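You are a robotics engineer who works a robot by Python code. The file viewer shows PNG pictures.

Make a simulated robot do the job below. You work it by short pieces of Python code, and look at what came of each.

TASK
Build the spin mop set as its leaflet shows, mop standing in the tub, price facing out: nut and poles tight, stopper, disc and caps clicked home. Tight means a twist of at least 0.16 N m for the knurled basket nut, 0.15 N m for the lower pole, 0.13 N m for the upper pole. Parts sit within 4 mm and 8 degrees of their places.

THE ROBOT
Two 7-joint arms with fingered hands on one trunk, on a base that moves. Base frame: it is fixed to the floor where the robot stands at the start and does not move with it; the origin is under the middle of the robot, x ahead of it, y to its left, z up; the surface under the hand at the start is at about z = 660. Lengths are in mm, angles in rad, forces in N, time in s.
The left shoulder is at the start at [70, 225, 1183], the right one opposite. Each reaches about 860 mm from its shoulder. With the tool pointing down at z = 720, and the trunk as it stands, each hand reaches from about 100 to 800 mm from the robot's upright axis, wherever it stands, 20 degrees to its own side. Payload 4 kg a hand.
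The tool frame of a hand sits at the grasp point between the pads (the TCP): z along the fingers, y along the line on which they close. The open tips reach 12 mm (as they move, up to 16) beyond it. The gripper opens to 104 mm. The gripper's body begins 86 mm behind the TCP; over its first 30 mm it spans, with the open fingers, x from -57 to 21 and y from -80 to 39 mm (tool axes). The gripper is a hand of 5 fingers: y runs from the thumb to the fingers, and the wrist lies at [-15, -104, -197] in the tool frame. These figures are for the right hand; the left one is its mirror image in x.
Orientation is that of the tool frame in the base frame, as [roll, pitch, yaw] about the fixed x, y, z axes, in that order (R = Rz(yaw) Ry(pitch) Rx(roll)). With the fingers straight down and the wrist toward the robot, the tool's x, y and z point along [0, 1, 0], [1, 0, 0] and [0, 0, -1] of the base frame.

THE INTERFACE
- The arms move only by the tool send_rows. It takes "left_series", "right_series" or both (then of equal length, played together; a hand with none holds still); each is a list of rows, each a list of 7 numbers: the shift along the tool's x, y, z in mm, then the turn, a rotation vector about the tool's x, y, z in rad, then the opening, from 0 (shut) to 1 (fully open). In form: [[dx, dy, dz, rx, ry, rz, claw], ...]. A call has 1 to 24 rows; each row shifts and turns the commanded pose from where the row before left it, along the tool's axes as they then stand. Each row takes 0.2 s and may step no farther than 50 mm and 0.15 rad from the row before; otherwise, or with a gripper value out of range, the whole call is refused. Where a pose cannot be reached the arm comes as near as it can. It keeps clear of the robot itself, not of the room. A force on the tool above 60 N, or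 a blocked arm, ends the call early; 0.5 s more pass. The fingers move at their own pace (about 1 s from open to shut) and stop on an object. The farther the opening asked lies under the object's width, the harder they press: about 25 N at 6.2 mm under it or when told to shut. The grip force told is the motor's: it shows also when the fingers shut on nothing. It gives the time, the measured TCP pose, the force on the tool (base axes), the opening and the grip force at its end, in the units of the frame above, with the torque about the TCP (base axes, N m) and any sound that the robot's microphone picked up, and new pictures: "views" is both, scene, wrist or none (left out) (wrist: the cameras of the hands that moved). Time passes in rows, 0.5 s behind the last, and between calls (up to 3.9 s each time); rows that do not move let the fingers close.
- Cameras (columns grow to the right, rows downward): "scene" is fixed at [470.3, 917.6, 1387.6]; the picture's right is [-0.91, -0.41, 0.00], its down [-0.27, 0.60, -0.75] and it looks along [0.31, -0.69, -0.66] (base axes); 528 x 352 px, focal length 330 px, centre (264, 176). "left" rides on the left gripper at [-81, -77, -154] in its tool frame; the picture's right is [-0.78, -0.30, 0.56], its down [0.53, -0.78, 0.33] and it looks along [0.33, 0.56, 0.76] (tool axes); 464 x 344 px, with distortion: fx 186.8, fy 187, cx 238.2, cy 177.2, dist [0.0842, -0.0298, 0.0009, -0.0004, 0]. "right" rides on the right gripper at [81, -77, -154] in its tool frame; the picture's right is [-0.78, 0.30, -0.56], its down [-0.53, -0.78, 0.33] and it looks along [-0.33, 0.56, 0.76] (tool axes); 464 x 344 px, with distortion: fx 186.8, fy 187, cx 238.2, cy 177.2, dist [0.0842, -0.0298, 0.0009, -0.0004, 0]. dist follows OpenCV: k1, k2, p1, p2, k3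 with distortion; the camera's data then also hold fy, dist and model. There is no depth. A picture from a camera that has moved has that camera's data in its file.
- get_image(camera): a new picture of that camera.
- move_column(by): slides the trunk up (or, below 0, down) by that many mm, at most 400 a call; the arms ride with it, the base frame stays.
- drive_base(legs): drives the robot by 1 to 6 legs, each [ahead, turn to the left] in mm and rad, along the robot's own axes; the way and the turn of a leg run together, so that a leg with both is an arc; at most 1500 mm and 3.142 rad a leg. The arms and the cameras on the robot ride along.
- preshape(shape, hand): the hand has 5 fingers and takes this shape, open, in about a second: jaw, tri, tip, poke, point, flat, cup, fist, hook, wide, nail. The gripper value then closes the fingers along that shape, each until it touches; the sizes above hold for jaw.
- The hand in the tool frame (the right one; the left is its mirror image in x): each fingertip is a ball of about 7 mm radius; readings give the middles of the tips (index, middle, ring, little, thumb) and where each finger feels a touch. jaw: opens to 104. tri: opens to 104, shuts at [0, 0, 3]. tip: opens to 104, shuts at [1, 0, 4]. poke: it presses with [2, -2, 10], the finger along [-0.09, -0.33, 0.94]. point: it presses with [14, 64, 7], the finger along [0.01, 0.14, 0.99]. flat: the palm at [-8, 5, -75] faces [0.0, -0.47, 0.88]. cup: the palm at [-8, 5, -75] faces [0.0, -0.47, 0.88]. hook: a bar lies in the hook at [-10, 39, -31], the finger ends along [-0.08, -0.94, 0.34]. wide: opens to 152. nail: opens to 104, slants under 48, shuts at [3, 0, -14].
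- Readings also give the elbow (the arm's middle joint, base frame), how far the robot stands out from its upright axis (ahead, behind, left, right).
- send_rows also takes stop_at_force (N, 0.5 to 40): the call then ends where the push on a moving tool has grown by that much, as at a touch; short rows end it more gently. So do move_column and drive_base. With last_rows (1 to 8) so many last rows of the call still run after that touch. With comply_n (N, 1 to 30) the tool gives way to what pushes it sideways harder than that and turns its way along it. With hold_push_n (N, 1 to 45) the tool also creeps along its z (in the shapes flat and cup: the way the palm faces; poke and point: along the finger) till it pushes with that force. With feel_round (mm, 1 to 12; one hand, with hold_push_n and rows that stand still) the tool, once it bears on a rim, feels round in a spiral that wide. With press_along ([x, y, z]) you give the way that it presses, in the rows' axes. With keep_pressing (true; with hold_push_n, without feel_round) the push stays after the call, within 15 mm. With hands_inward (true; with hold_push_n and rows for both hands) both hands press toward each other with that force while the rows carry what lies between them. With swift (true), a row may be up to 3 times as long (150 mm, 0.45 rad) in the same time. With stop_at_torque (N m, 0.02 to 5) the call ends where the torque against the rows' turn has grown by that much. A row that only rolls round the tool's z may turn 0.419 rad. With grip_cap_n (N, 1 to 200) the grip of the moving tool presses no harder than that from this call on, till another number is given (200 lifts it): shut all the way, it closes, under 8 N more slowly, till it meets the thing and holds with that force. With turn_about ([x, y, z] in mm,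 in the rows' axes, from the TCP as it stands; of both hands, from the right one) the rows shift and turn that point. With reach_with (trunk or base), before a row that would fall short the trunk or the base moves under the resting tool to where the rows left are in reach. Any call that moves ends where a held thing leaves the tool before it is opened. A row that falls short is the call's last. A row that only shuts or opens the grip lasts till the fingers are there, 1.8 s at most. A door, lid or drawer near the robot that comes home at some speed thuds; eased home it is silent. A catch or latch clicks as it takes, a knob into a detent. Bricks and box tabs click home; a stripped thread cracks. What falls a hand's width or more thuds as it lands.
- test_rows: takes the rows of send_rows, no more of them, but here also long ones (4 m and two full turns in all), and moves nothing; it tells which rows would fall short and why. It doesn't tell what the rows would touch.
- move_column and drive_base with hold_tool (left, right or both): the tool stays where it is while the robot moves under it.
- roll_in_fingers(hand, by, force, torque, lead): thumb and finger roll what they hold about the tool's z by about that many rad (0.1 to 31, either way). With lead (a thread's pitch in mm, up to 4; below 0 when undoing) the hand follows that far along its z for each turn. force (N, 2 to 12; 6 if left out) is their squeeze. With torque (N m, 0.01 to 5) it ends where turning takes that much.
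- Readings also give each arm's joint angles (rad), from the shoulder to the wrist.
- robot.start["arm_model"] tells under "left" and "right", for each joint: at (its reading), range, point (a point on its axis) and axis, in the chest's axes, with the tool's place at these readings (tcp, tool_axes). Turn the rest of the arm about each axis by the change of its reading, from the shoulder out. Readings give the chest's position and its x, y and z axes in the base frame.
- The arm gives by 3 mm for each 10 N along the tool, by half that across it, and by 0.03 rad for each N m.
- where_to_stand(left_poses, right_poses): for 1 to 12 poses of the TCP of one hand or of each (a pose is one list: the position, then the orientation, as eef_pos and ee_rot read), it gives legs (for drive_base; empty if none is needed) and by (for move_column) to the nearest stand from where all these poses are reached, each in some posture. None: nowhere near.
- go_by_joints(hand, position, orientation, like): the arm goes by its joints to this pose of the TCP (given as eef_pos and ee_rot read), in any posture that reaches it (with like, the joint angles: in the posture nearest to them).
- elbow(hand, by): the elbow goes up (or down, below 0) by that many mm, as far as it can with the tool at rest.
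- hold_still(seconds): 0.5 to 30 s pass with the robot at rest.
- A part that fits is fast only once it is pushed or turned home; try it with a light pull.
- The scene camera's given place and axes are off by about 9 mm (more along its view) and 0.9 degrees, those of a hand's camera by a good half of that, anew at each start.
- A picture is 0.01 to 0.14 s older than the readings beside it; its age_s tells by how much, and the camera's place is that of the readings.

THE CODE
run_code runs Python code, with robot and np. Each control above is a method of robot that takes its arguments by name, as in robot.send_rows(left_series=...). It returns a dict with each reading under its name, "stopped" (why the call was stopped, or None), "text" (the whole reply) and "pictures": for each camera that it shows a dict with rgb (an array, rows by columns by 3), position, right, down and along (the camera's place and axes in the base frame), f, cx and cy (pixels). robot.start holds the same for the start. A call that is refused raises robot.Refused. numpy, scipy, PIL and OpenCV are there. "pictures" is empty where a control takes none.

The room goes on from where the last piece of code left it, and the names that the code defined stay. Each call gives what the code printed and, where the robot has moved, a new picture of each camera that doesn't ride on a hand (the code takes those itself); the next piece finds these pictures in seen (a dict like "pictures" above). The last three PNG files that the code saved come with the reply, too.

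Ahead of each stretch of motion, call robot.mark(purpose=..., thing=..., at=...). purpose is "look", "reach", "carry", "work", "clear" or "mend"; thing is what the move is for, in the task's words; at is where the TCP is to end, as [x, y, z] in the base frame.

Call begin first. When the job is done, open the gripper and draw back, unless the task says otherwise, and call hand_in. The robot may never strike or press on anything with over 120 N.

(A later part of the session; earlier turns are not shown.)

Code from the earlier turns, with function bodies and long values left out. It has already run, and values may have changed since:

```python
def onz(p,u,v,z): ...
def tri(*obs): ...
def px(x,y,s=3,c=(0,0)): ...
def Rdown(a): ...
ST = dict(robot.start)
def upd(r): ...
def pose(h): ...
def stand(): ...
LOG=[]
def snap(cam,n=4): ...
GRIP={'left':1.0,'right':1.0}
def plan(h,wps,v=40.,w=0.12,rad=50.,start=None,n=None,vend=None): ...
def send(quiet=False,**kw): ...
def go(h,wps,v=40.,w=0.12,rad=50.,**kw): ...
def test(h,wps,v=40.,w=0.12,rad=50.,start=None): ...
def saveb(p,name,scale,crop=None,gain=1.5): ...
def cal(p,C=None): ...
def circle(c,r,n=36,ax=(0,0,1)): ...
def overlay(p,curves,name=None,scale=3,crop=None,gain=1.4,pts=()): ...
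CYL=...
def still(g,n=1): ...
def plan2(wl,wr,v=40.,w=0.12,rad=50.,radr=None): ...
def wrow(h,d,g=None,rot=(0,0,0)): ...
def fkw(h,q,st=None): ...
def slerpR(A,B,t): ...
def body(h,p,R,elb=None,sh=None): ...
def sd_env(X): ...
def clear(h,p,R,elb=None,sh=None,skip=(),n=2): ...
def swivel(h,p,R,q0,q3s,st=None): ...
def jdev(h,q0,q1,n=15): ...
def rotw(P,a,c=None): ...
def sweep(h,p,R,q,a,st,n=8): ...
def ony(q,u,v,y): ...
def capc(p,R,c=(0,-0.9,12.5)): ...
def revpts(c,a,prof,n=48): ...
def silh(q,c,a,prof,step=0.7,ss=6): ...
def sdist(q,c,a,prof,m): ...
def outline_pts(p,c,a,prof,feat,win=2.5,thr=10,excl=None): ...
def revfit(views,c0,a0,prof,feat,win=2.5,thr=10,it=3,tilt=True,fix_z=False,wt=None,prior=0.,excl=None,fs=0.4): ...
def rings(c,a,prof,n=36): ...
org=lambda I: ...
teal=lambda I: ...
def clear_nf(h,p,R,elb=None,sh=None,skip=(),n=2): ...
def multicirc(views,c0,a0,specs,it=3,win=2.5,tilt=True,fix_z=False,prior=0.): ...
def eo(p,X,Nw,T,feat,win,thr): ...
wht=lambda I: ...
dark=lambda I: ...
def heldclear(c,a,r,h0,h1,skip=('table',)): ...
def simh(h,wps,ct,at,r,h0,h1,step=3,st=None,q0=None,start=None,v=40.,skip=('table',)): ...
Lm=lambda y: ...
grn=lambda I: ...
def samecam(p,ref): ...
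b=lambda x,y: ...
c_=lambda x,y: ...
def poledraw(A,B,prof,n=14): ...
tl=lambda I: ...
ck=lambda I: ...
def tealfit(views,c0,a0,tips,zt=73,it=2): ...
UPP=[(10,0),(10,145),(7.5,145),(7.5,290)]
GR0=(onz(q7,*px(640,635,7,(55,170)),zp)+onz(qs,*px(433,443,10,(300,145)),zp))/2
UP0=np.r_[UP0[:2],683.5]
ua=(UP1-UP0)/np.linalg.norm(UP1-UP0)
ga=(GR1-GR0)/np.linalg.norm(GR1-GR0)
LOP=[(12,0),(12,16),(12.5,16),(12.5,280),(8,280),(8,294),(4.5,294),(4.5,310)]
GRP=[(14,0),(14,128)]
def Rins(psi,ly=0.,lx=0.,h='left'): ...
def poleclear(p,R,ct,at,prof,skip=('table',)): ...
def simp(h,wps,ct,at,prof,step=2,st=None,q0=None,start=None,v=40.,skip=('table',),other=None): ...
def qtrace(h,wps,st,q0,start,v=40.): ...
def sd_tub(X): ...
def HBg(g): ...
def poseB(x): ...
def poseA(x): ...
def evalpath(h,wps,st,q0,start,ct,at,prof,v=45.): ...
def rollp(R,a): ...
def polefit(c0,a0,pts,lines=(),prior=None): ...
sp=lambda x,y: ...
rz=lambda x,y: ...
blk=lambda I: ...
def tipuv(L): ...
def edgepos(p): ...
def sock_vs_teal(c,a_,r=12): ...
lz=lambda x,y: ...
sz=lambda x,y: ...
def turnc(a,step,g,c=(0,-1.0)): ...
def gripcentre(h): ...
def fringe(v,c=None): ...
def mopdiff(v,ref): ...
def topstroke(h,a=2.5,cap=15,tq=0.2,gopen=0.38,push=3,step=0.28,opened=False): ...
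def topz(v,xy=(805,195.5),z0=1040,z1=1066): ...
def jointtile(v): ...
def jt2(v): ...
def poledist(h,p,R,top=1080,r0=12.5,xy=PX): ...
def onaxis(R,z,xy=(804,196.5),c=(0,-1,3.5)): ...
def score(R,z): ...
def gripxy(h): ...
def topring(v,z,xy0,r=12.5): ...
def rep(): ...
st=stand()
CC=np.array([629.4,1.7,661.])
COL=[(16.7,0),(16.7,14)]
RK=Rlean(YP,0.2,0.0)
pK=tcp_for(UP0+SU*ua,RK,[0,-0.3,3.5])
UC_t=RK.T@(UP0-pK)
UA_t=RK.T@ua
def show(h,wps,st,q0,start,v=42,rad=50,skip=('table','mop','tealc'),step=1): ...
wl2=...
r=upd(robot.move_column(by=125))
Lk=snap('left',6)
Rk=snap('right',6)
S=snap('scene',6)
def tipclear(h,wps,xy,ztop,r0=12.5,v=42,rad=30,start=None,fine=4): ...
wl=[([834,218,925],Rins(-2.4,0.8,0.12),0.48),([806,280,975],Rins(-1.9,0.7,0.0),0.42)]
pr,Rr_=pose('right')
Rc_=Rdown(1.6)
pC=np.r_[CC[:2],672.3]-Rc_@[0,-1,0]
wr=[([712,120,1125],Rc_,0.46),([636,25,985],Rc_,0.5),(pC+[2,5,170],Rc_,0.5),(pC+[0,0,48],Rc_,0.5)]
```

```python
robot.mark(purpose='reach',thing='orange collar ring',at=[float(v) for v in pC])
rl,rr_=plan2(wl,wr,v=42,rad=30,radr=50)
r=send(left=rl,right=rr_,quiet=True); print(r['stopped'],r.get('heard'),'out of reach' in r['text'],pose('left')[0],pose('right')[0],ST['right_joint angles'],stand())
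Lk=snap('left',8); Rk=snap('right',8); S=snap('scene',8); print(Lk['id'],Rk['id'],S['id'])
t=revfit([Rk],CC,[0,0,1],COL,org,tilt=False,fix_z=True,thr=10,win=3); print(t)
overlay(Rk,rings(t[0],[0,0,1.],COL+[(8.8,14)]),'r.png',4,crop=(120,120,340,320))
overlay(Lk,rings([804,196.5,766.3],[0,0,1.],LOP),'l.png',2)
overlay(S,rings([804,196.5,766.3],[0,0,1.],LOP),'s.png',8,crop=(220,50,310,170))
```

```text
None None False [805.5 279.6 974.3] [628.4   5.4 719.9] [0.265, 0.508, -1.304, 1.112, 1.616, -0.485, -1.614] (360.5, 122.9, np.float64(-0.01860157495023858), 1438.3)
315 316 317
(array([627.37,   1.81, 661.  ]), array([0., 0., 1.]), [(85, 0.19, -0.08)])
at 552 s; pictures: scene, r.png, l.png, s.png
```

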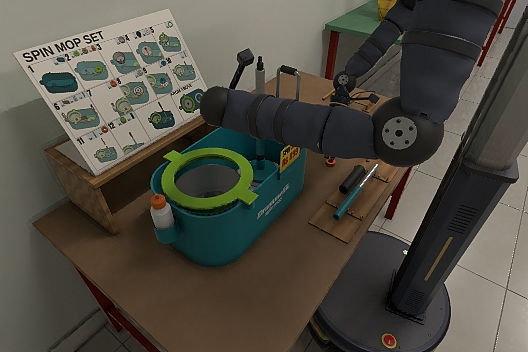

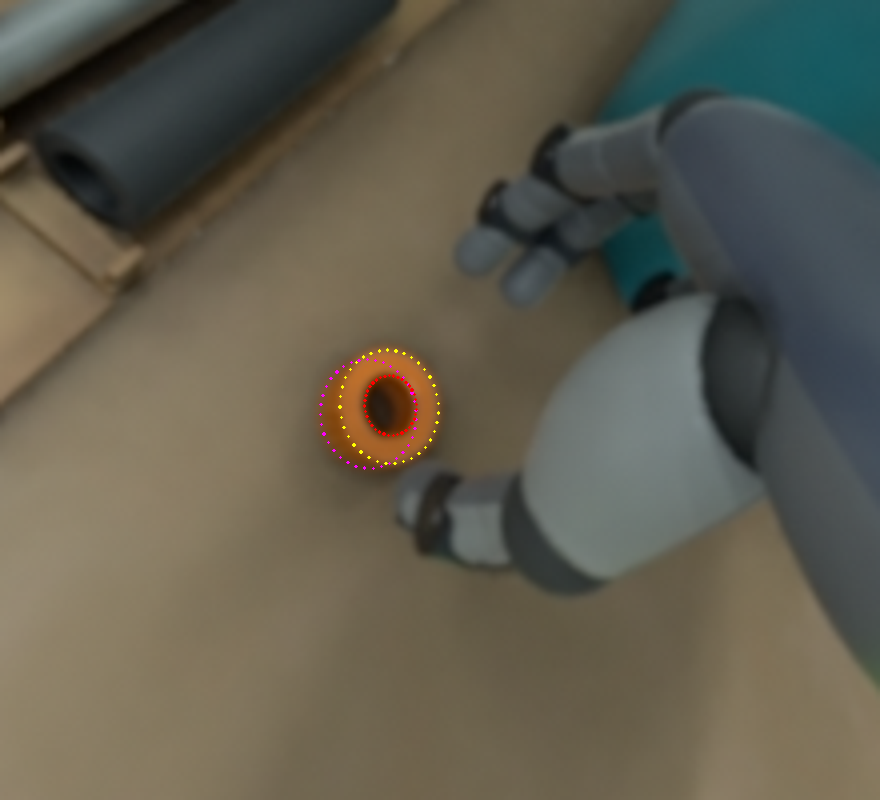

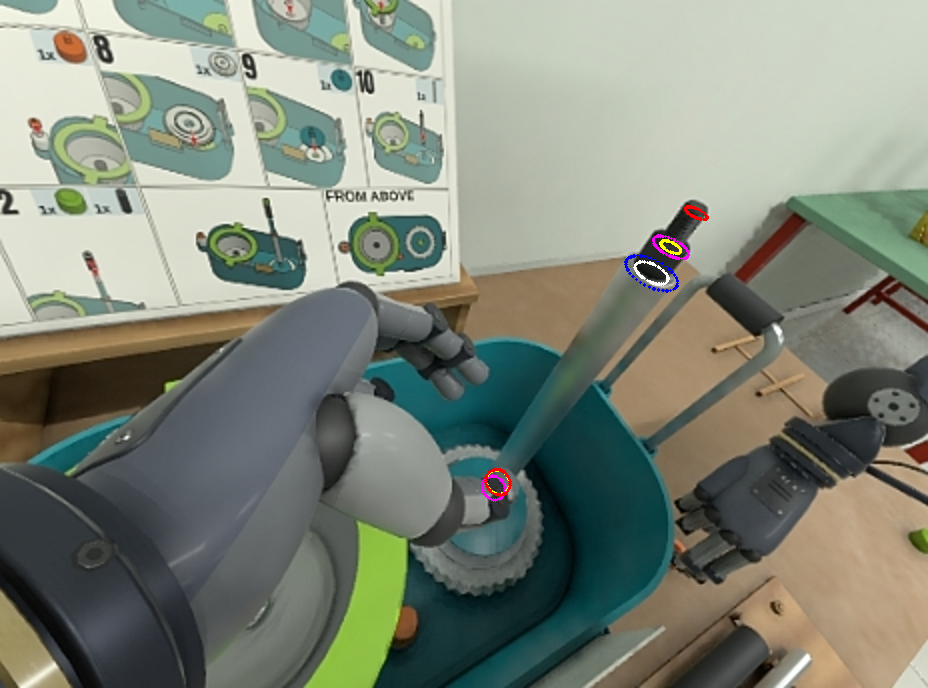

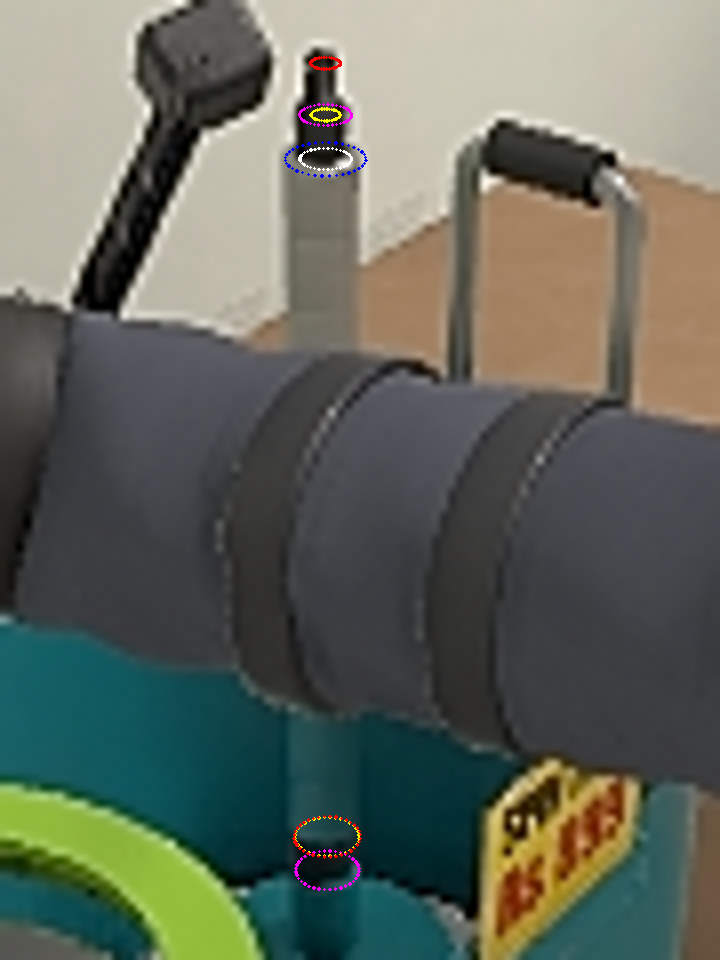

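```python
CC=t[0].copy(); pC=np.r_[CC[:2],672.8]-Rc_@[0,-0.7,0]
r=go('right',[(pC,Rc_,0.46)],v=20,quiet=True)
r=send(right=still(0.0,2),grip_cap_n=13,quiet=True)
p,R=pose('right'); c,rr=gripcentre('right'); print(p,c,rr,ST['right_grasp_force'],ST['right_contact_force'],ST['right_touch'])
CL_t=np.r_[c,p[2]-661]
if rr>19 and rr<25:
    pH=np.array([805.3,196,1088.])-Rc_@CL_t
    robot.mark(purpose='carry',thing='orange collar ring',at=[805.,197.,1058.])
    wr=[(p+[2,4,150],Rc_,0),([638,28,990],Rc_,0),([712,120,1128],Rc_,0),(pH+[-8,-6,32],Rc_,0),(pH,Rc_,0)]
    r=go('right',wr,v=42,quiet=True); print(r['stopped'],'out of reach' in r['text'],pose('right')[0],ST['right_joint angles'],gripcentre('right'))
    Lk=snap('left',8); Rk=snap('right',8); S=snap('scene',8); print(Lk['id'],Rk['id'],S['id'])
    saveb(Rk,'r.png',10,crop=(175,165,275,255)); saveb(Lk,'l.png',10,crop=(310,50,400,160)); saveb(S,'s.png',14,crop=(235,30,290,85))
```

```text
[628.3   1.6 673.8] [-1.93 -2.06] 20.99493105912746 9.6 [0.9, -0.3, 0.4] [[7.1, 13.2, 4.1], [-8.0, 13.0, 3.9], None, None, [-1.0, -18.3, 3.2]]
None False [ 802.9  197.8 1098.8] [0.935, 0.274, -1.197, 1.639, 1.244, -1.175, -0.466] (array([-0.99, -1.99]), np.float64(21.274137450069045))
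318 319 320
at 560 s; pictures: scene, r.png, l.png, s.png
```

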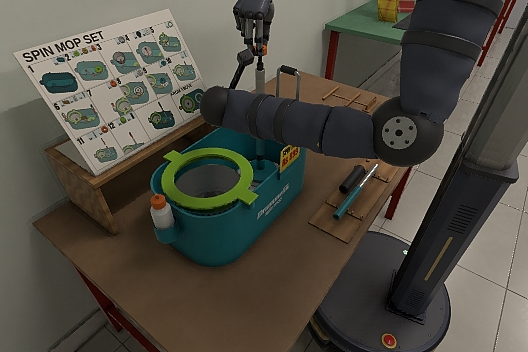

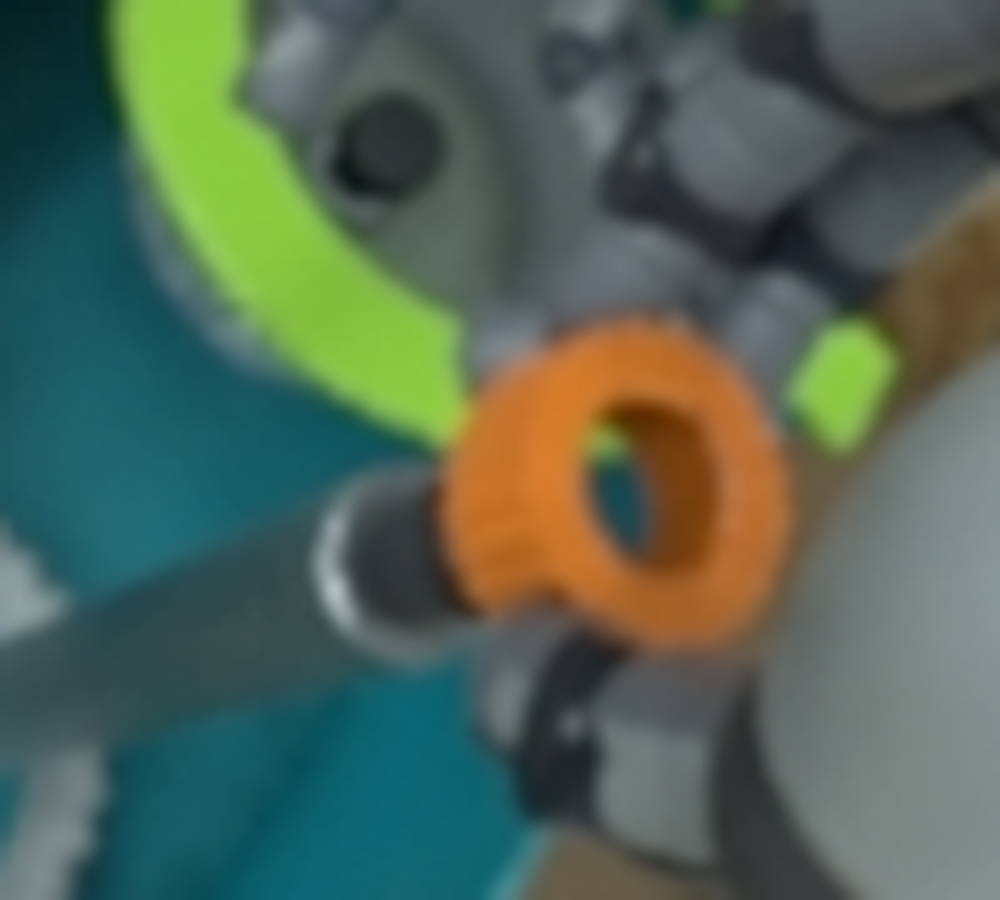

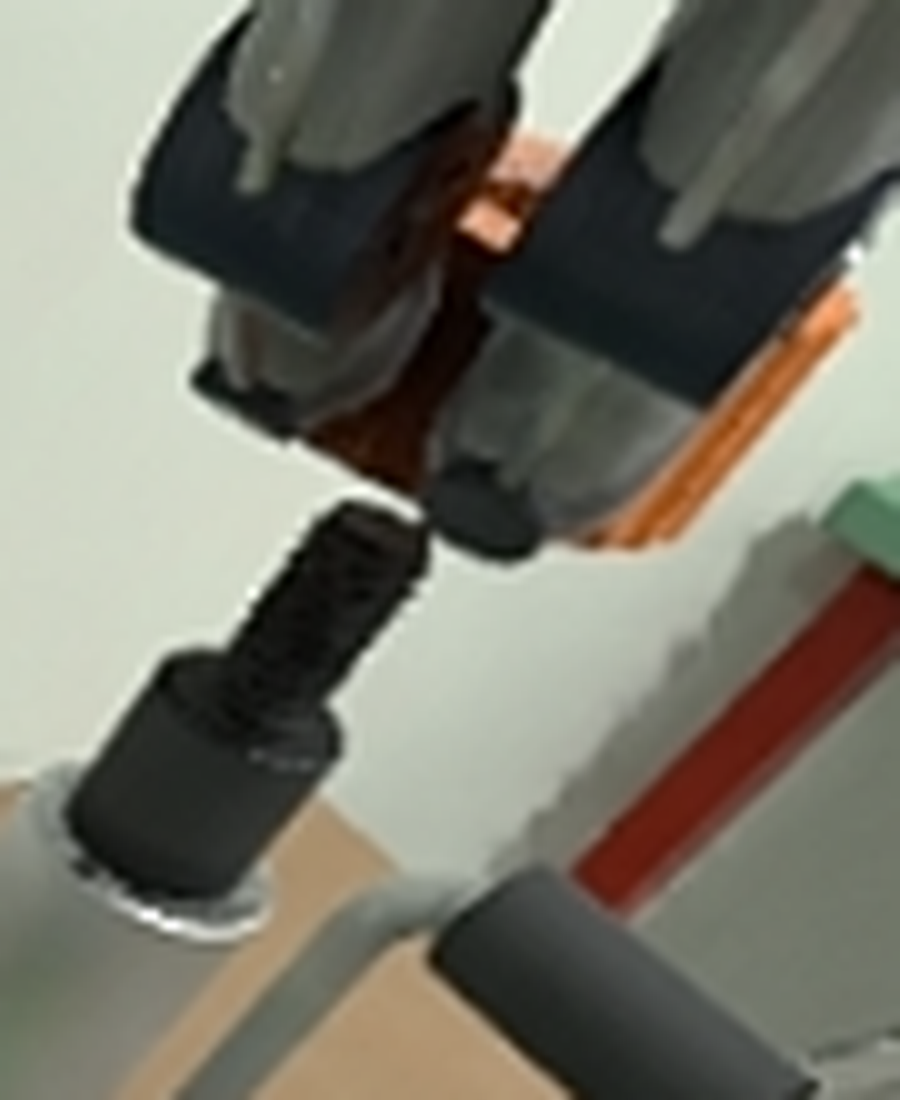

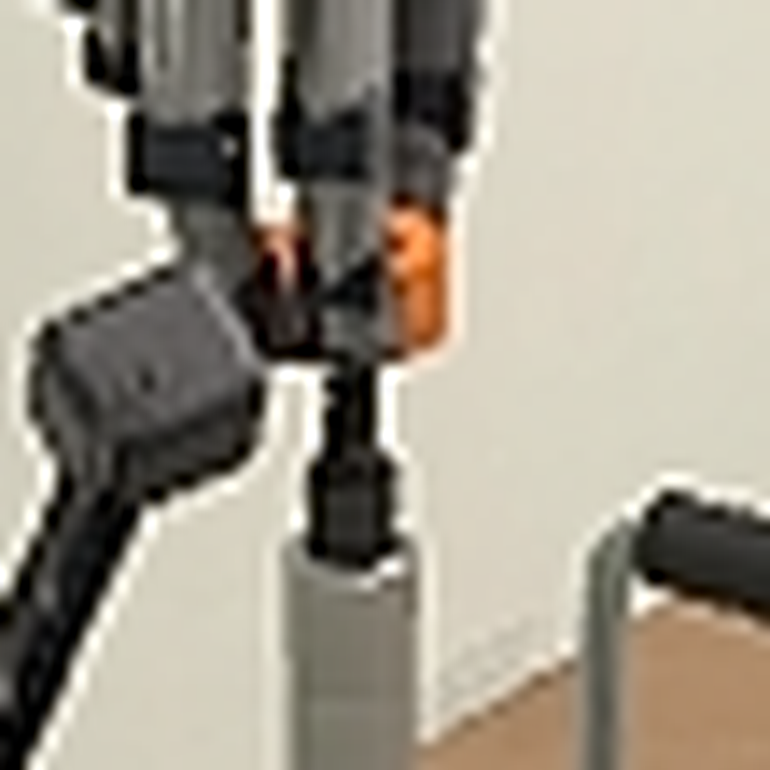

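```python
p,R=pose('right'); qR=cal(Rk); qL=cal(Lk); qS=cal(S)
cf=revfit([Rk],p+R@[-1,-2,12.8],[0,0,1],COL,org,thr=10,win=2.5,tilt=False,fix_z=True); print(cf, R.T@(cf[0]-p))
cf2=revfit([Rk],p+R@[-1,-2,12.8],[0,0,1],COL,org,thr=10,win=2.5,prior=3); print(cf2)
bore=onz(qR,*px(655,487,10,(175,165)),p[2]+1.2); print('bore',bore)
bt=tri((qR,*px(408,563,10,(175,165))),(qL,*px(148,850,10,(310,50))),(qS,*px(351,560,14,(235,30)))); print('top',bt)
for z in (1046.5,1048): print(onz(qR,*px(408,563,10,(175,165)),z))
stp=tri((qL,*px(378,520,10,(310,50))),(qS,*px(351,365,14,(235,30)))); print(stp)
A=overlay(Rk,rings(cf[0],[0,0,1.],COL+[(8.8,14),(8.8,0)])+[circle(onz(qR,*px(408,563,10,(175,165)),1047),12.5)],'r.png',10,crop=(175,165,275,255))
overlay(Lk,rings(cf[0],[0,0,1.],COL)+rings(bt[0]-[0,0,280],[0,0,1.],LOP[3:]),'l.png',10,crop=(310,50,400,160))
overlay(S,rings(cf[0],[0,0,1.],COL)+rings(bt[0]-[0,0,280],[0,0,1.],LOP[3:]),'s.png',14,crop=(235,30,290,85))
```

```text
(array([ 803.9 ,  197.09, 1086.01]), array([0., 0., 1.]), [(83, 0.31, 0.27)]) [-1.03 -0.67 12.79]
(array([ 802.52,  195.01, 1089.46]), array([-0.03,  0.01,  1.  ]), [(83, 0.17, 0.01)])
bore [ 804.18  196.5  1100.  ]
top (array([ 804.55,  196.95, 1046.3 ]), array([1.44, 0.98, 0.93]))
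[ 802.95  196.45 1046.5 ]
[ 802.37  195.88 1048.  ]
(array([ 808.  ,  190.97, 1077.64]), array([0.55, 0.55]))
at 560 s; pictures: r.png, l.png, s.png
```

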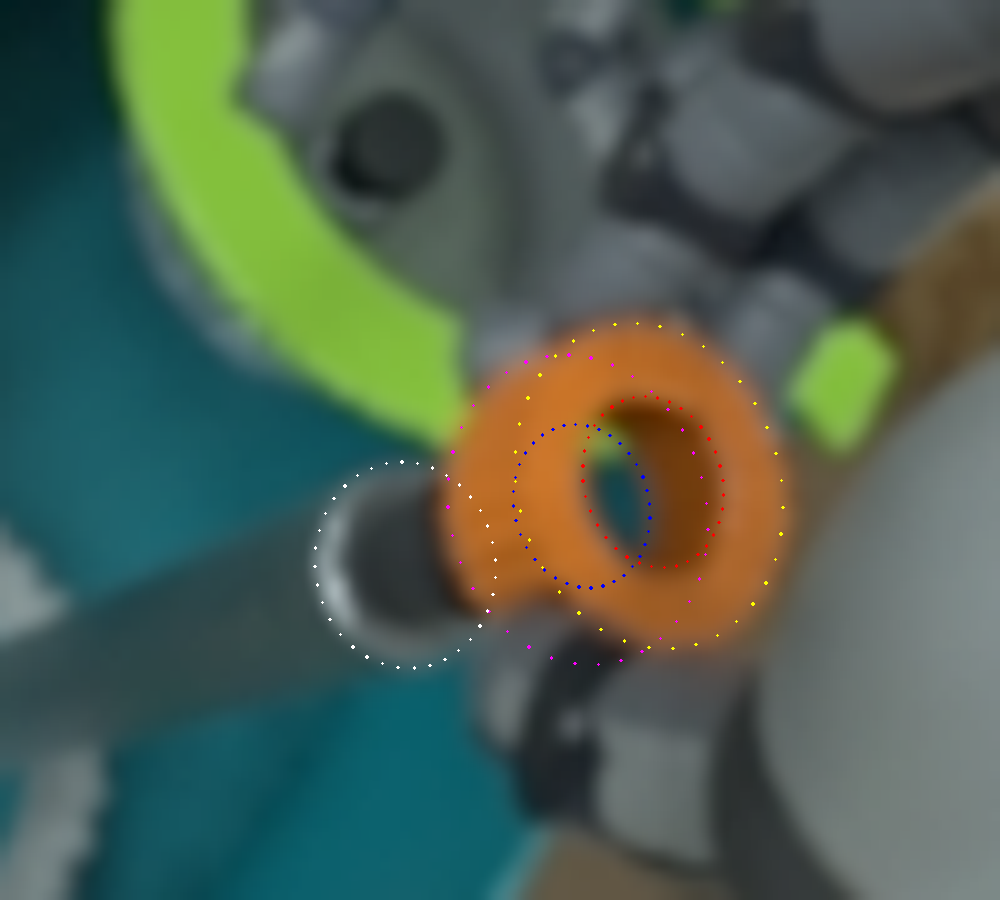

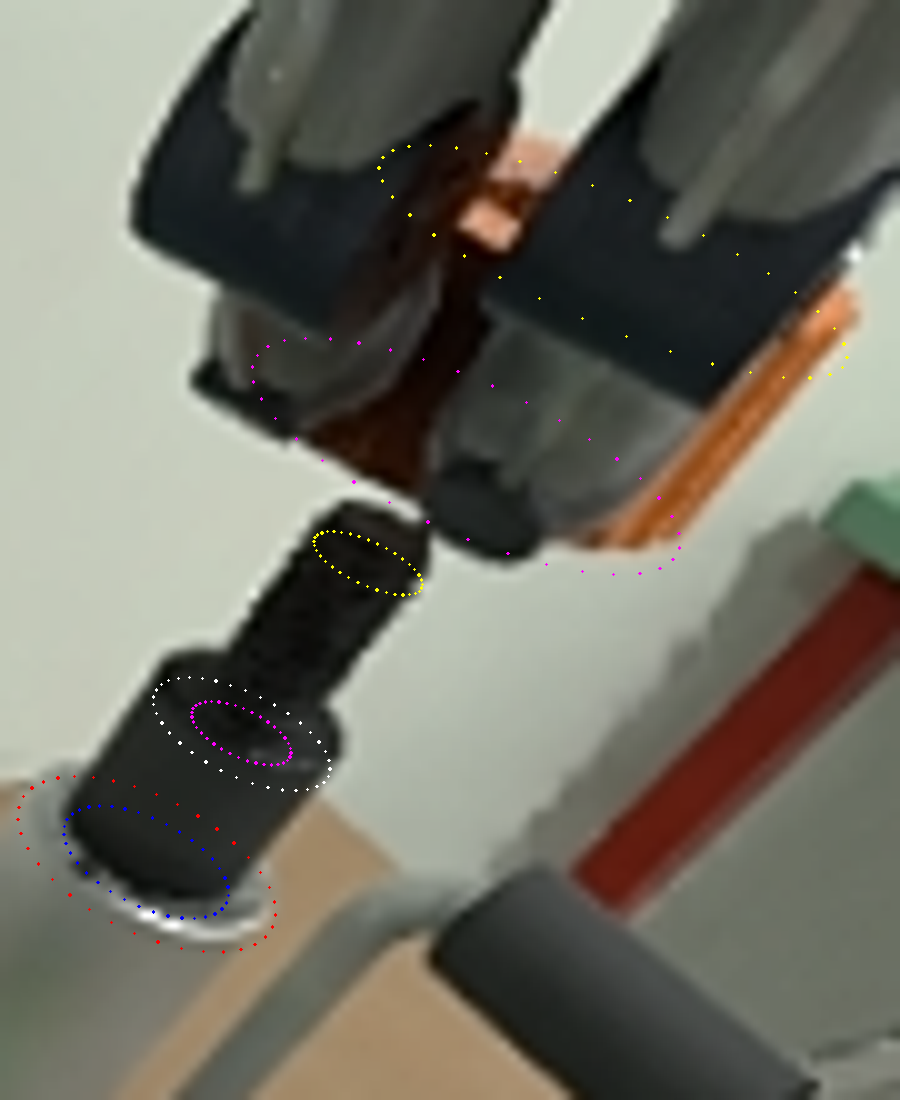

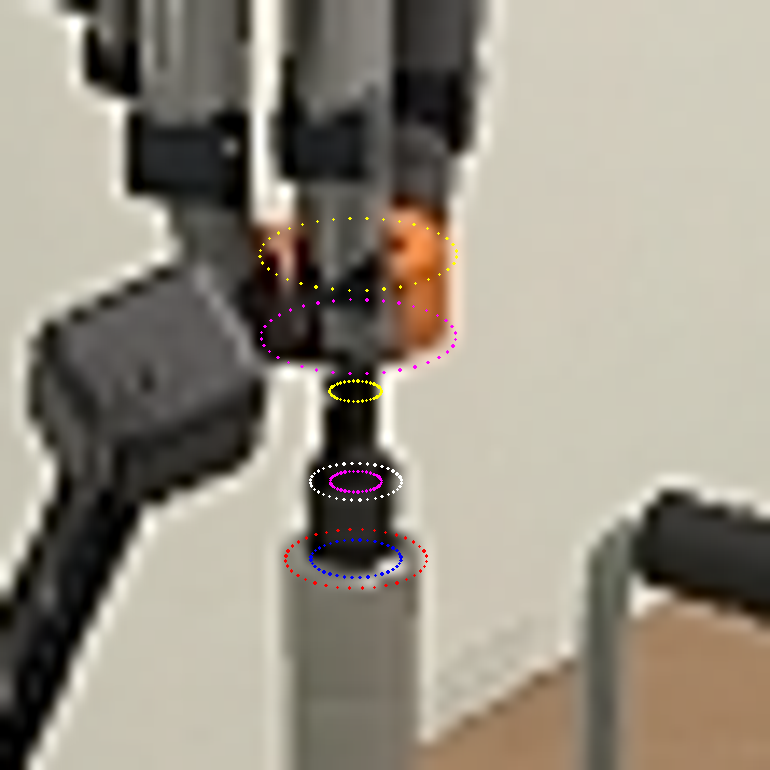

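```python
ST.pop('heard',None)
rows=[wrow('right',[-0.3,-0.1,-5],0)]*2+[wrow('right',[0,0,-4.5],0)]*3+[wrow('right',[0,0,-2.8],0)]*7
r=send(right=rows,stop_at_force=2.2,quiet=True); print(r['stopped'],r.get('heard'),pose('right')[0],ST['right_contact_force'],gripcentre('right'))
Lk=snap('left',8); Rk=snap('right',8); S=snap('scene',8); print(Lk['id'],Rk['id'],S['id'])
saveb(Rk,'r.png',10,crop=(175,165,275,255)); saveb(Lk,'l.png',10,crop=(290,80,390,180)); saveb(S,'s.png',14,crop=(235,40,290,95))
```

```text
stopped in row 12 (right hand): the force on the tool changed by as much as was asked; the commanded pose now lies on the row's line, as far along as the tool got None [ 803.5  200.1 1060.5] [-0.1, -0.3, 0.6] (array([-0.93, -1.97]), np.float64(21.284089142212895))
321 322 323
at 563 s; pictures: scene, r.png, l.png, s.png
```

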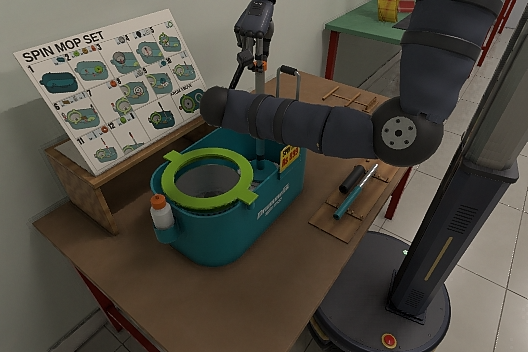

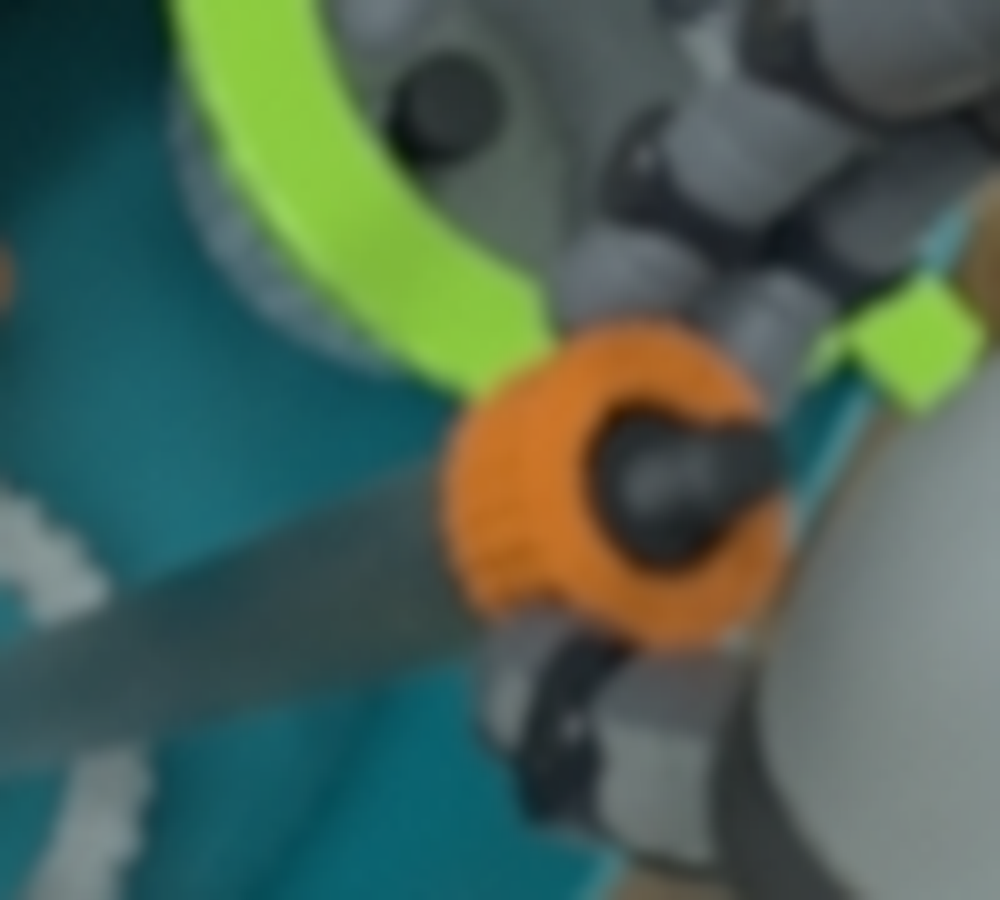

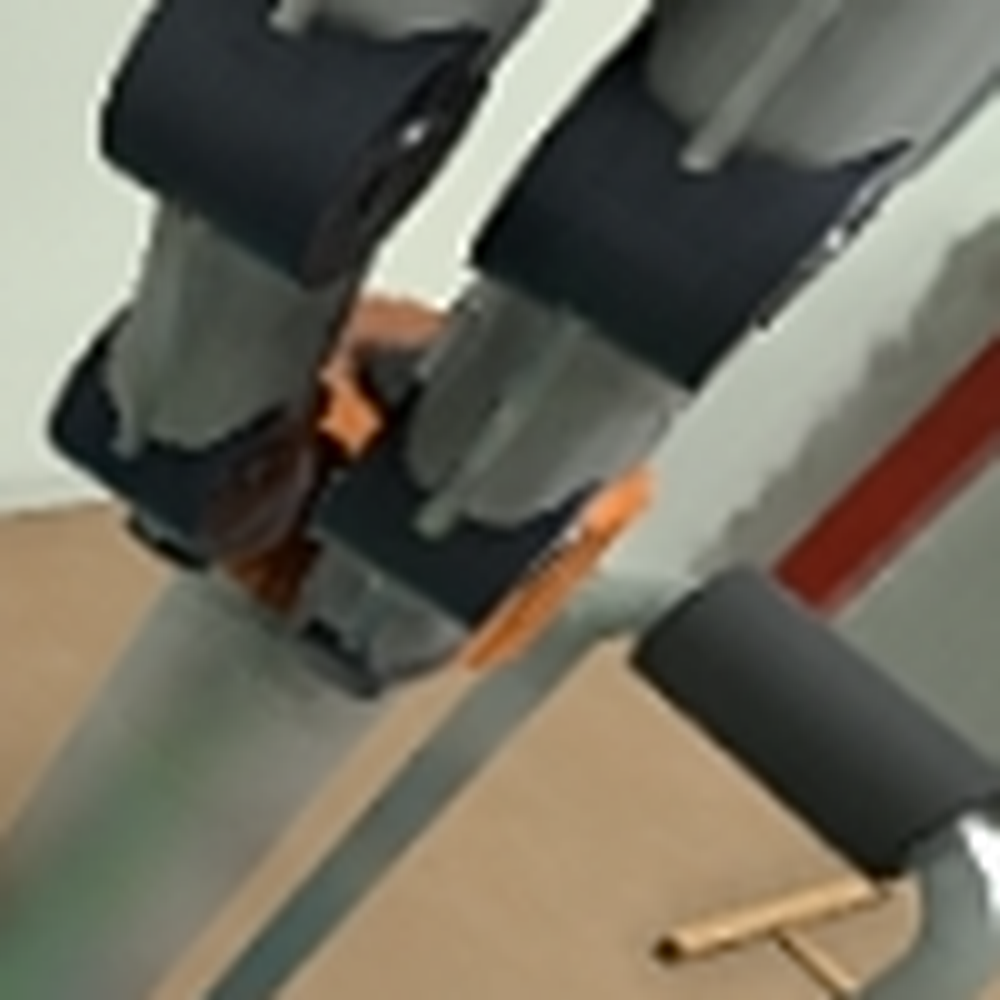

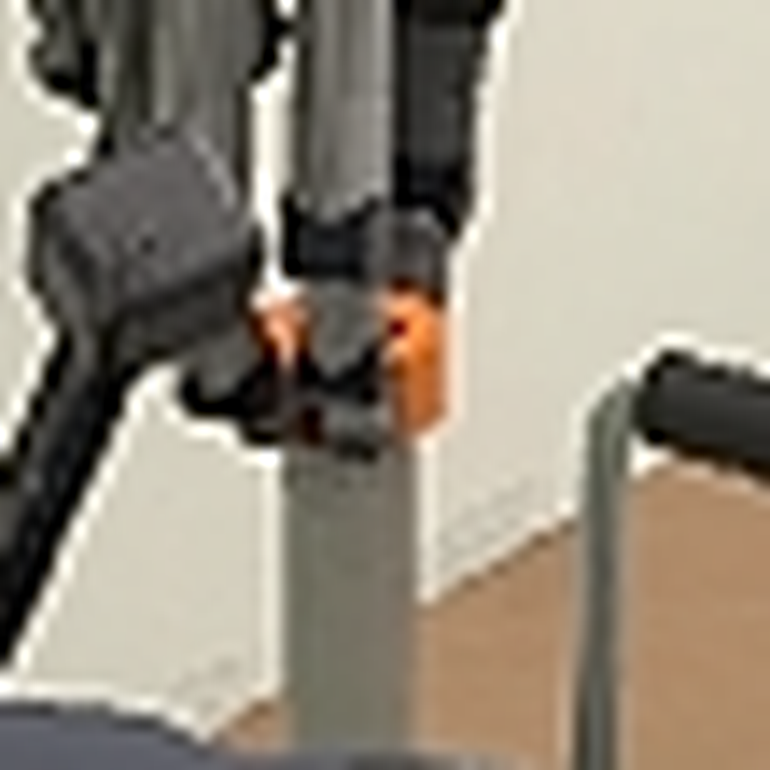

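```python
st=stand(); pr,Rr_=pose('right'); pl,Rl=pose('left')
CYL['pole']=(np.array([804.3,196.6,0.]),12.5,1077)
RV=Rdown(1.05); pV=np.array([800,95,1125.])
wr=[(pr+[0,0,48],Rr_,0.52),(pV,RV,0.4)]
GRIP['right']=0.52
qV=show('right',wr,st,ST['right_joint angles'],None,step=3); print(tipclear('right',wr,(804,197),1077,4.5)); GRIP['right']=0
_,_,ptsr=fkw('right',qV,st); oth=body('right',pV,RV,ptsr[3],ptsr[1])
wl2=[([720,285,998],Rins(-1.8,1.1,0.15),0.36),([606,235,962],rollp(RK,0.2),0.33),(pK+[30,20,140],rollp(RK,0.1),0.3),(pK+[0,0,42],RK,0.3)]
qK=show('left',wl2+[(pK,RK,0.3)],st,ST['left_joint angles'],None,step=3)
RI=Rins(-1.75,0.2); pI=np.array([804.3,196.6,1088])-RI@UC_t; print(pI)
for nm,wI in (('a',[(pK+[3,0,70],RK,0),([575,205,900],rollp(RK,0.1),0),([630,270,1010],slerpR(rollp(RK,0.1),RI,0.3),0),([715,295,1120],slerpR(RK,RI,0.7),0),([790,240,1200],RI,0),(pI+[0,0,14],RI,0),(pI,RI,0)]),):
    simp('left',wI,UC_t,UA_t,UPP,q0=qK,start=(pK,RK),other=oth,skip=('table','mop','tealc'),step=2,v=42)
```

```text
[ 804.  200. 1060.] e=0.0 [ 0.88  0.26 -1.22  1.58  1.21 -1.11 -0.52] [(21, 'fing', 'pole')]
[ 803.  175. 1112.] e=0.0 [ 0.92  0.35 -1.17  1.76  1.17 -1.18 -0.29] [(54, 'fing', 'pole')]
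[ 801.  117. 1122.] e=0.0 [ 0.84  0.53 -1.1   1.98  0.98 -1.19  0.04] [(65, 'fing', 'pole')]
[ 800.   95. 1125.] e=0.0 [ 0.81  0.59 -1.07  2.04  0.92 -1.21  0.15] [(79, 'fing', 'pole')]
19.4
[806. 279. 974.] e=0.0 [-0.01  0.47 -0.13  1.53  1.46 -1.04 -0.26] [(78, 'fing', 'pole')]
[750. 283. 990.] e=0.0 [-0.19  0.55 -0.13  1.91  1.07 -1.04  0.08] [(59, 'fing', 'pole')]
[686. 270. 987.] e=0.0 [-0.34  0.49 -0.25  2.22  0.48 -1.2   0.32] [(62, 'fing', 'pole')]
[627. 244. 969.] e=0.0 [-0.44  0.34 -0.54  2.3  -0.2  -1.37  0.39] [(64, 'fing', 'card')]
[573. 203. 879.] e=0.0 [-0.54  0.24 -0.73  1.98 -0.65 -1.11  0.64] [(44, 'fing', 'card')]
[535. 171. 769.] e=0.0 [-0.5   0.14 -0.79  1.48 -1.05 -0.82  1.12] [(76, 'fing', 'tub')]
[523. 163. 687.] e=0.0 [-0.34  0.04 -0.88  0.98 -1.35 -0.75  1.61] [(99, 'fing', 'tub')]
[ 805.13  199.93 1180.7 ]
[523. 163. 687.] e=0 [-0.34  0.04 -0.88  0.98 -1.35 -0.75  1.61] elb [ 337.  345. 1121.] [(99, 'fing', 'tub')] pole (151, 'tub') other 396
[526. 164. 743.] e=0 [-0.45  0.12 -0.85  1.32 -1.19 -0.81  1.33] elb [ 303.  373. 1135.] [(90, 'fing', 'tub')] pole (136, 'card') other 380
[548. 182. 821.] e=0 [-0.52  0.24 -0.84  1.72 -0.9  -0.95  0.97] elb [ 287.  411. 1149.] [(58, 'fing', 'tub')] pole (105, 'card') other 309
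[575. 207. 897.] e=0 [-0.51  0.34 -0.79  2.06 -0.64 -1.13  0.73] elb [ 293.  445. 1156.] [(44, 'fing', 'card')] pole (84, 'card') other 243
[605. 240. 960.] e=0 [-0.5   0.57 -0.64  2.31 -0.21 -1.1   0.71] elb [ 316.  515. 1179.] [(63, 'fing', 'card')] pole (66, 'card') other 213
[ 633.  268. 1012.] e=0 [-0.49  0.83 -0.42  2.41  0.24 -0.93  0.79] elb [ 347.  585. 1227.] [(107, 'fing', 'pole')] pole (69, 'card') other 170
[ 665.  280. 1055.] e=0 [-0.48  1.05 -0.28  2.38  0.65 -0.65  0.82] elb [ 379.  630. 1279.] [(94, 'fing', 'pole')] pole (79, 'card') other 104
[ 697.  290. 1097.] e=0 [-0.4   1.29 -0.32  2.28  1.17 -0.31  0.67] elb [ 421.  661. 1340.] [(98, 'fing', 'pole')] pole (103, 'card') other 88
[ 732.  282. 1138.] e=0 [-0.35  1.11 -0.16  2.18  1.79 -0.47  0.2 ] elb [ 407.  640. 1291.] [(106, 'fing', 'pole')] pole (102, 'pole') other 125
[ 771.  254. 1179.] e=0 [-0.15  0.94 -0.22  2.08  1.94 -0.59  0.21] elb [ 430.  610. 1239.] [(103, 'fing', 'pole')] pole (54, 'pole') other 100
[ 805.  200. 1192.] e=0 [ 0.06  0.79 -0.39  2.    1.85 -0.56  0.33] elb [ 472.  573. 1201.] [(80, 'fing', 'pole')] pole (15, 'pole') other 36
[ 805.  200. 1181.] e=0 [ 0.05  0.77 -0.39  1.97  1.87 -0.57  0.29] elb [ 469.  568. 1196.] [(70, 'fing', 'pole')] pole (4, 'pole') other 36
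at 563 s; pictures: none, as the robot has not moved
```

```python
robot.mark(purpose='clear',thing='orange collar ring',at=[800.,85.,1118.])
r=send(right=still(0.5,1),quiet=True); pr,Rr_=pose('right')
pV=np.array([800,85,1118.])
robot.mark(purpose='reach',thing='upper pole',at=[float(v) for v in pK])
wr=[(pr+[0,0,48],Rr_,0.5),(pV,RV,0.36)]
rl,rr_=plan2(wl2,wr,v=42,radr=25)
r=send(left=rl,right=rr_,quiet=True); print(r['stopped'],r.get('heard'),'out of reach' in r['text'],pose('left')[0],pose('right')[0],ST['left_joint angles'],stand())
Lk=snap('left',8); Rk=snap('right',8); S=snap('scene',8); print(Lk['id'],Rk['id'],S['id'])
cs=[np.vstack(rings(UP0,ua,UPP+[(10,92),(7.5,220)],16)),np.vstack(rings(GR0,ga,GRP,16))]
overlay(Lk,cs,'l.png',3,gain=1.3); overlay(Rk,rings([804.3,196.6,766.3],[0,0,1.],LOP),'r.png',2)
```

```text
None None False [521.2 162.6 730.2] [ 800.1   83.6 1116.5] [-0.442, 0.099, -0.848, 1.248, -1.234, -0.784, 1.389] (360.6, 121.5, np.float64(-0.01860157495023858), 1437.1)
324 325 326
at 568 s; pictures: scene, l.png, r.png
```

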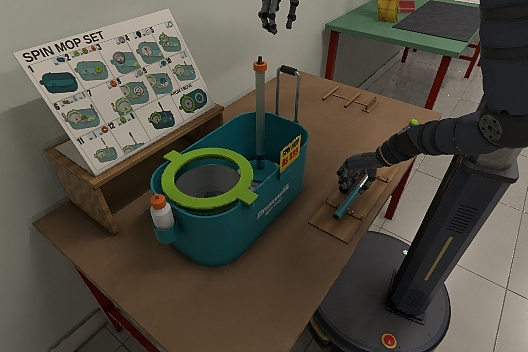

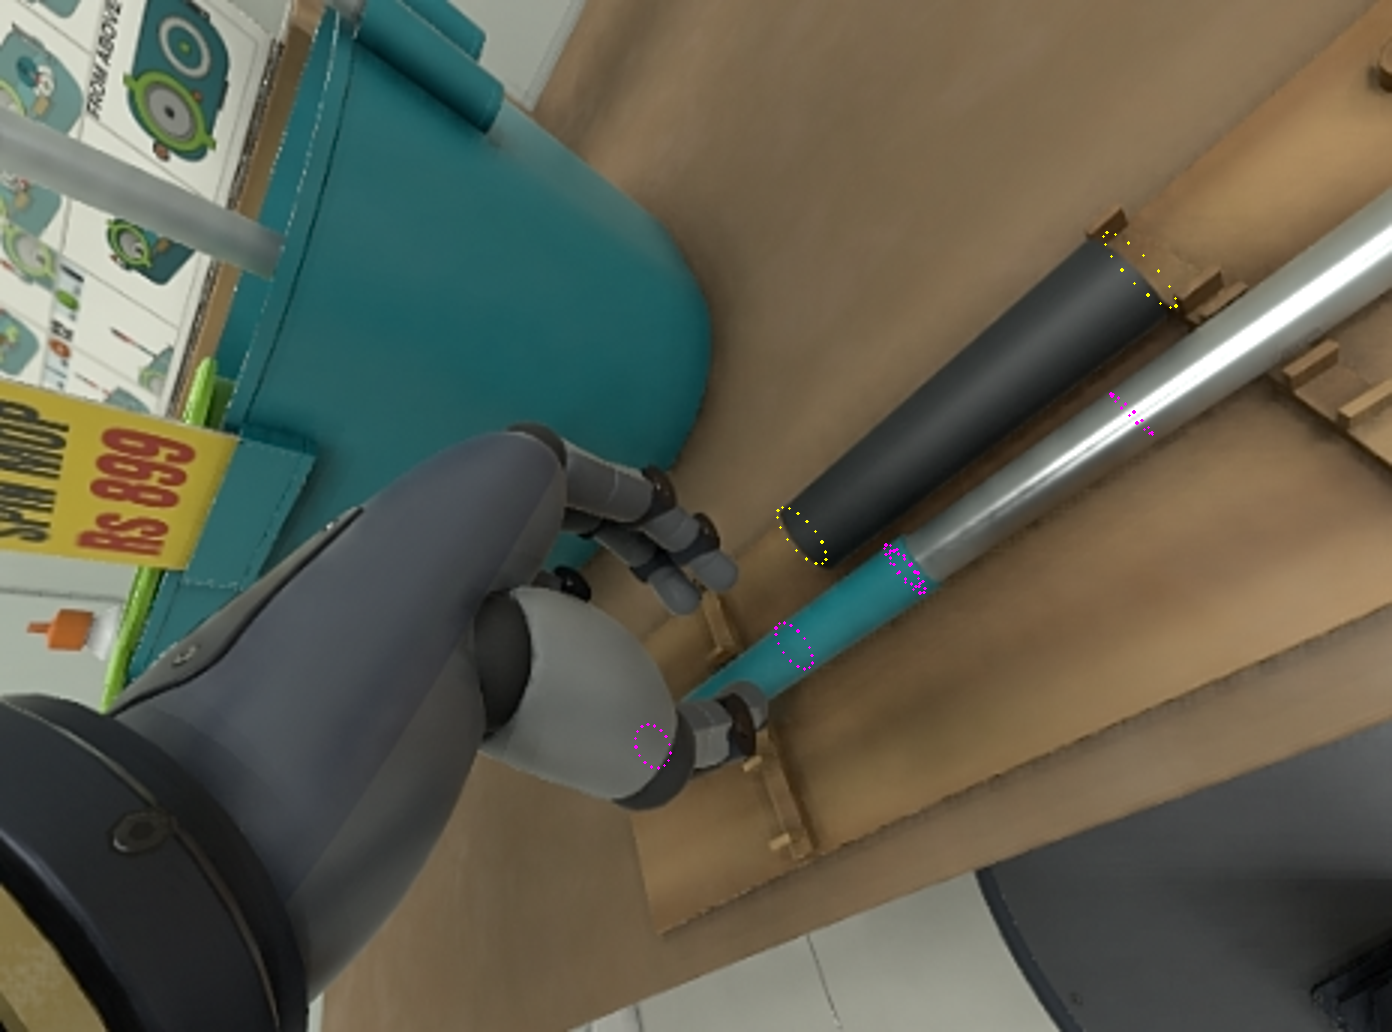

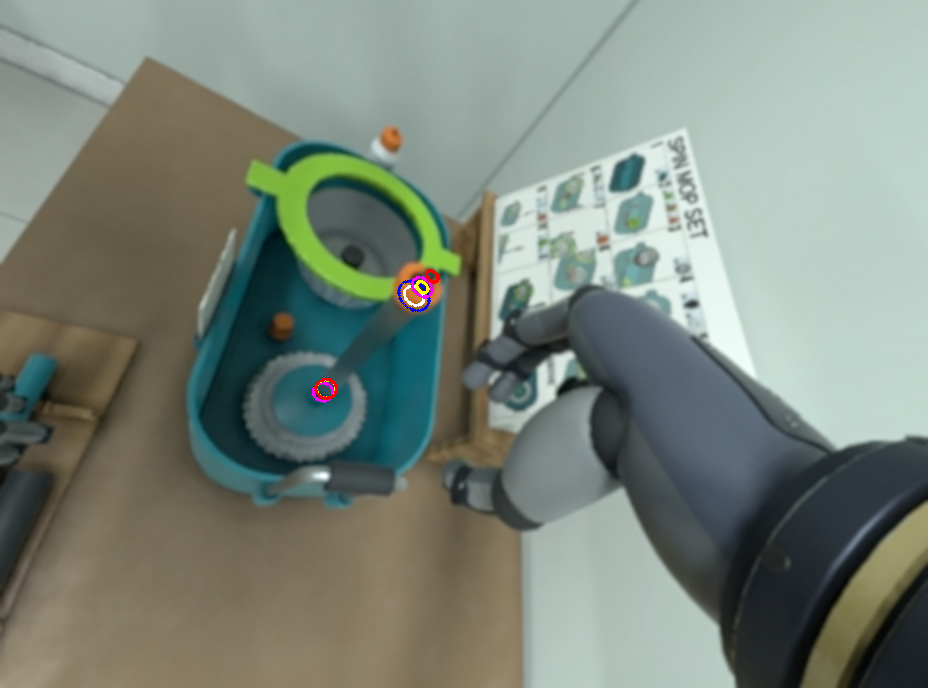

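```python
qL=cal(Lk); q230=cal(LOG[230]); qS=cal(LOG[310])
pts=[(qL,px(921,558,3),150),(q230,px(743,579,3),150),(qS,px(415,575,7,(300,105)),150),(qS,px(251,781,7,(300,105)),0),(q230,px(1036,335,3),290),(qS,px(536,420,7,(300,105)),290)]
lines=[(qL,px(760,668,3)),(qL,px(1350,263,3)),(qL,px(1130,417,3)),(q230,px(680,640,3))]
for s1,s2 in ((150,290),(150,292),(152,292),(148,288)):
    pp=[(q,m,{150:s1,290:s2}.get(s,s)) for q,m,s in pts]
    c,a,res=polefit(UP0,ua,pp,lines); print(s1,s2,c,a,np.abs(res).mean().round(2),res)
pp=[(q,m,s) for q,m,s in pts]; c,a,res=polefit(UP0,ua,pp,lines)
overlay(Lk,[np.vstack(rings(c,a,[(10,60),(10,92),(10,150),(7.5,150),(7.5,220),(7.5,270)],24))],'l.png',5,crop=(220,50,464,260),gain=1.3)
print(c+92*a,UP0+92*ua)
```

```text
150 290 [542.47 253.16 682.72] [-0.21 -0.98 -0.  ] 0.59 [-0.6  0.4  0.1  0.5 -0.8  1.2  0.   0.5  0.6 -0.9 -0.3  0.7 -0.6 -0.4  0.4  1.4]
150 292 [542.57 254.24 682.86] [-0.21 -0.98 -0.01] 0.86 [-1.3  0.8  0.   0.8 -1.2  1.5 -0.1  0.7  1.6 -1.3 -0.7  0.9 -0.7 -0.2  0.6  1.3]
152 292 [542.25 255.14 684.08] [-0.21 -0.98 -0.01] 0.61 [-0.6  0.4  0.   0.5 -0.7  1.1  0.   0.6  0.7 -0.9 -0.4  0.8 -0.7 -0.4  0.4  1.5]
148 288 [542.68 251.16 681.4 ] [-0.22 -0.98  0.  ] 0.58 [-0.6  0.4  0.2  0.5 -0.9  1.2  0.1  0.3  0.5 -1.  -0.2  0.6 -0.6 -0.5  0.4  1.3]
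[522.75 163.29 682.58] [522.72 163.86 683.5 ]
at 568 s; pictures: l.png
```

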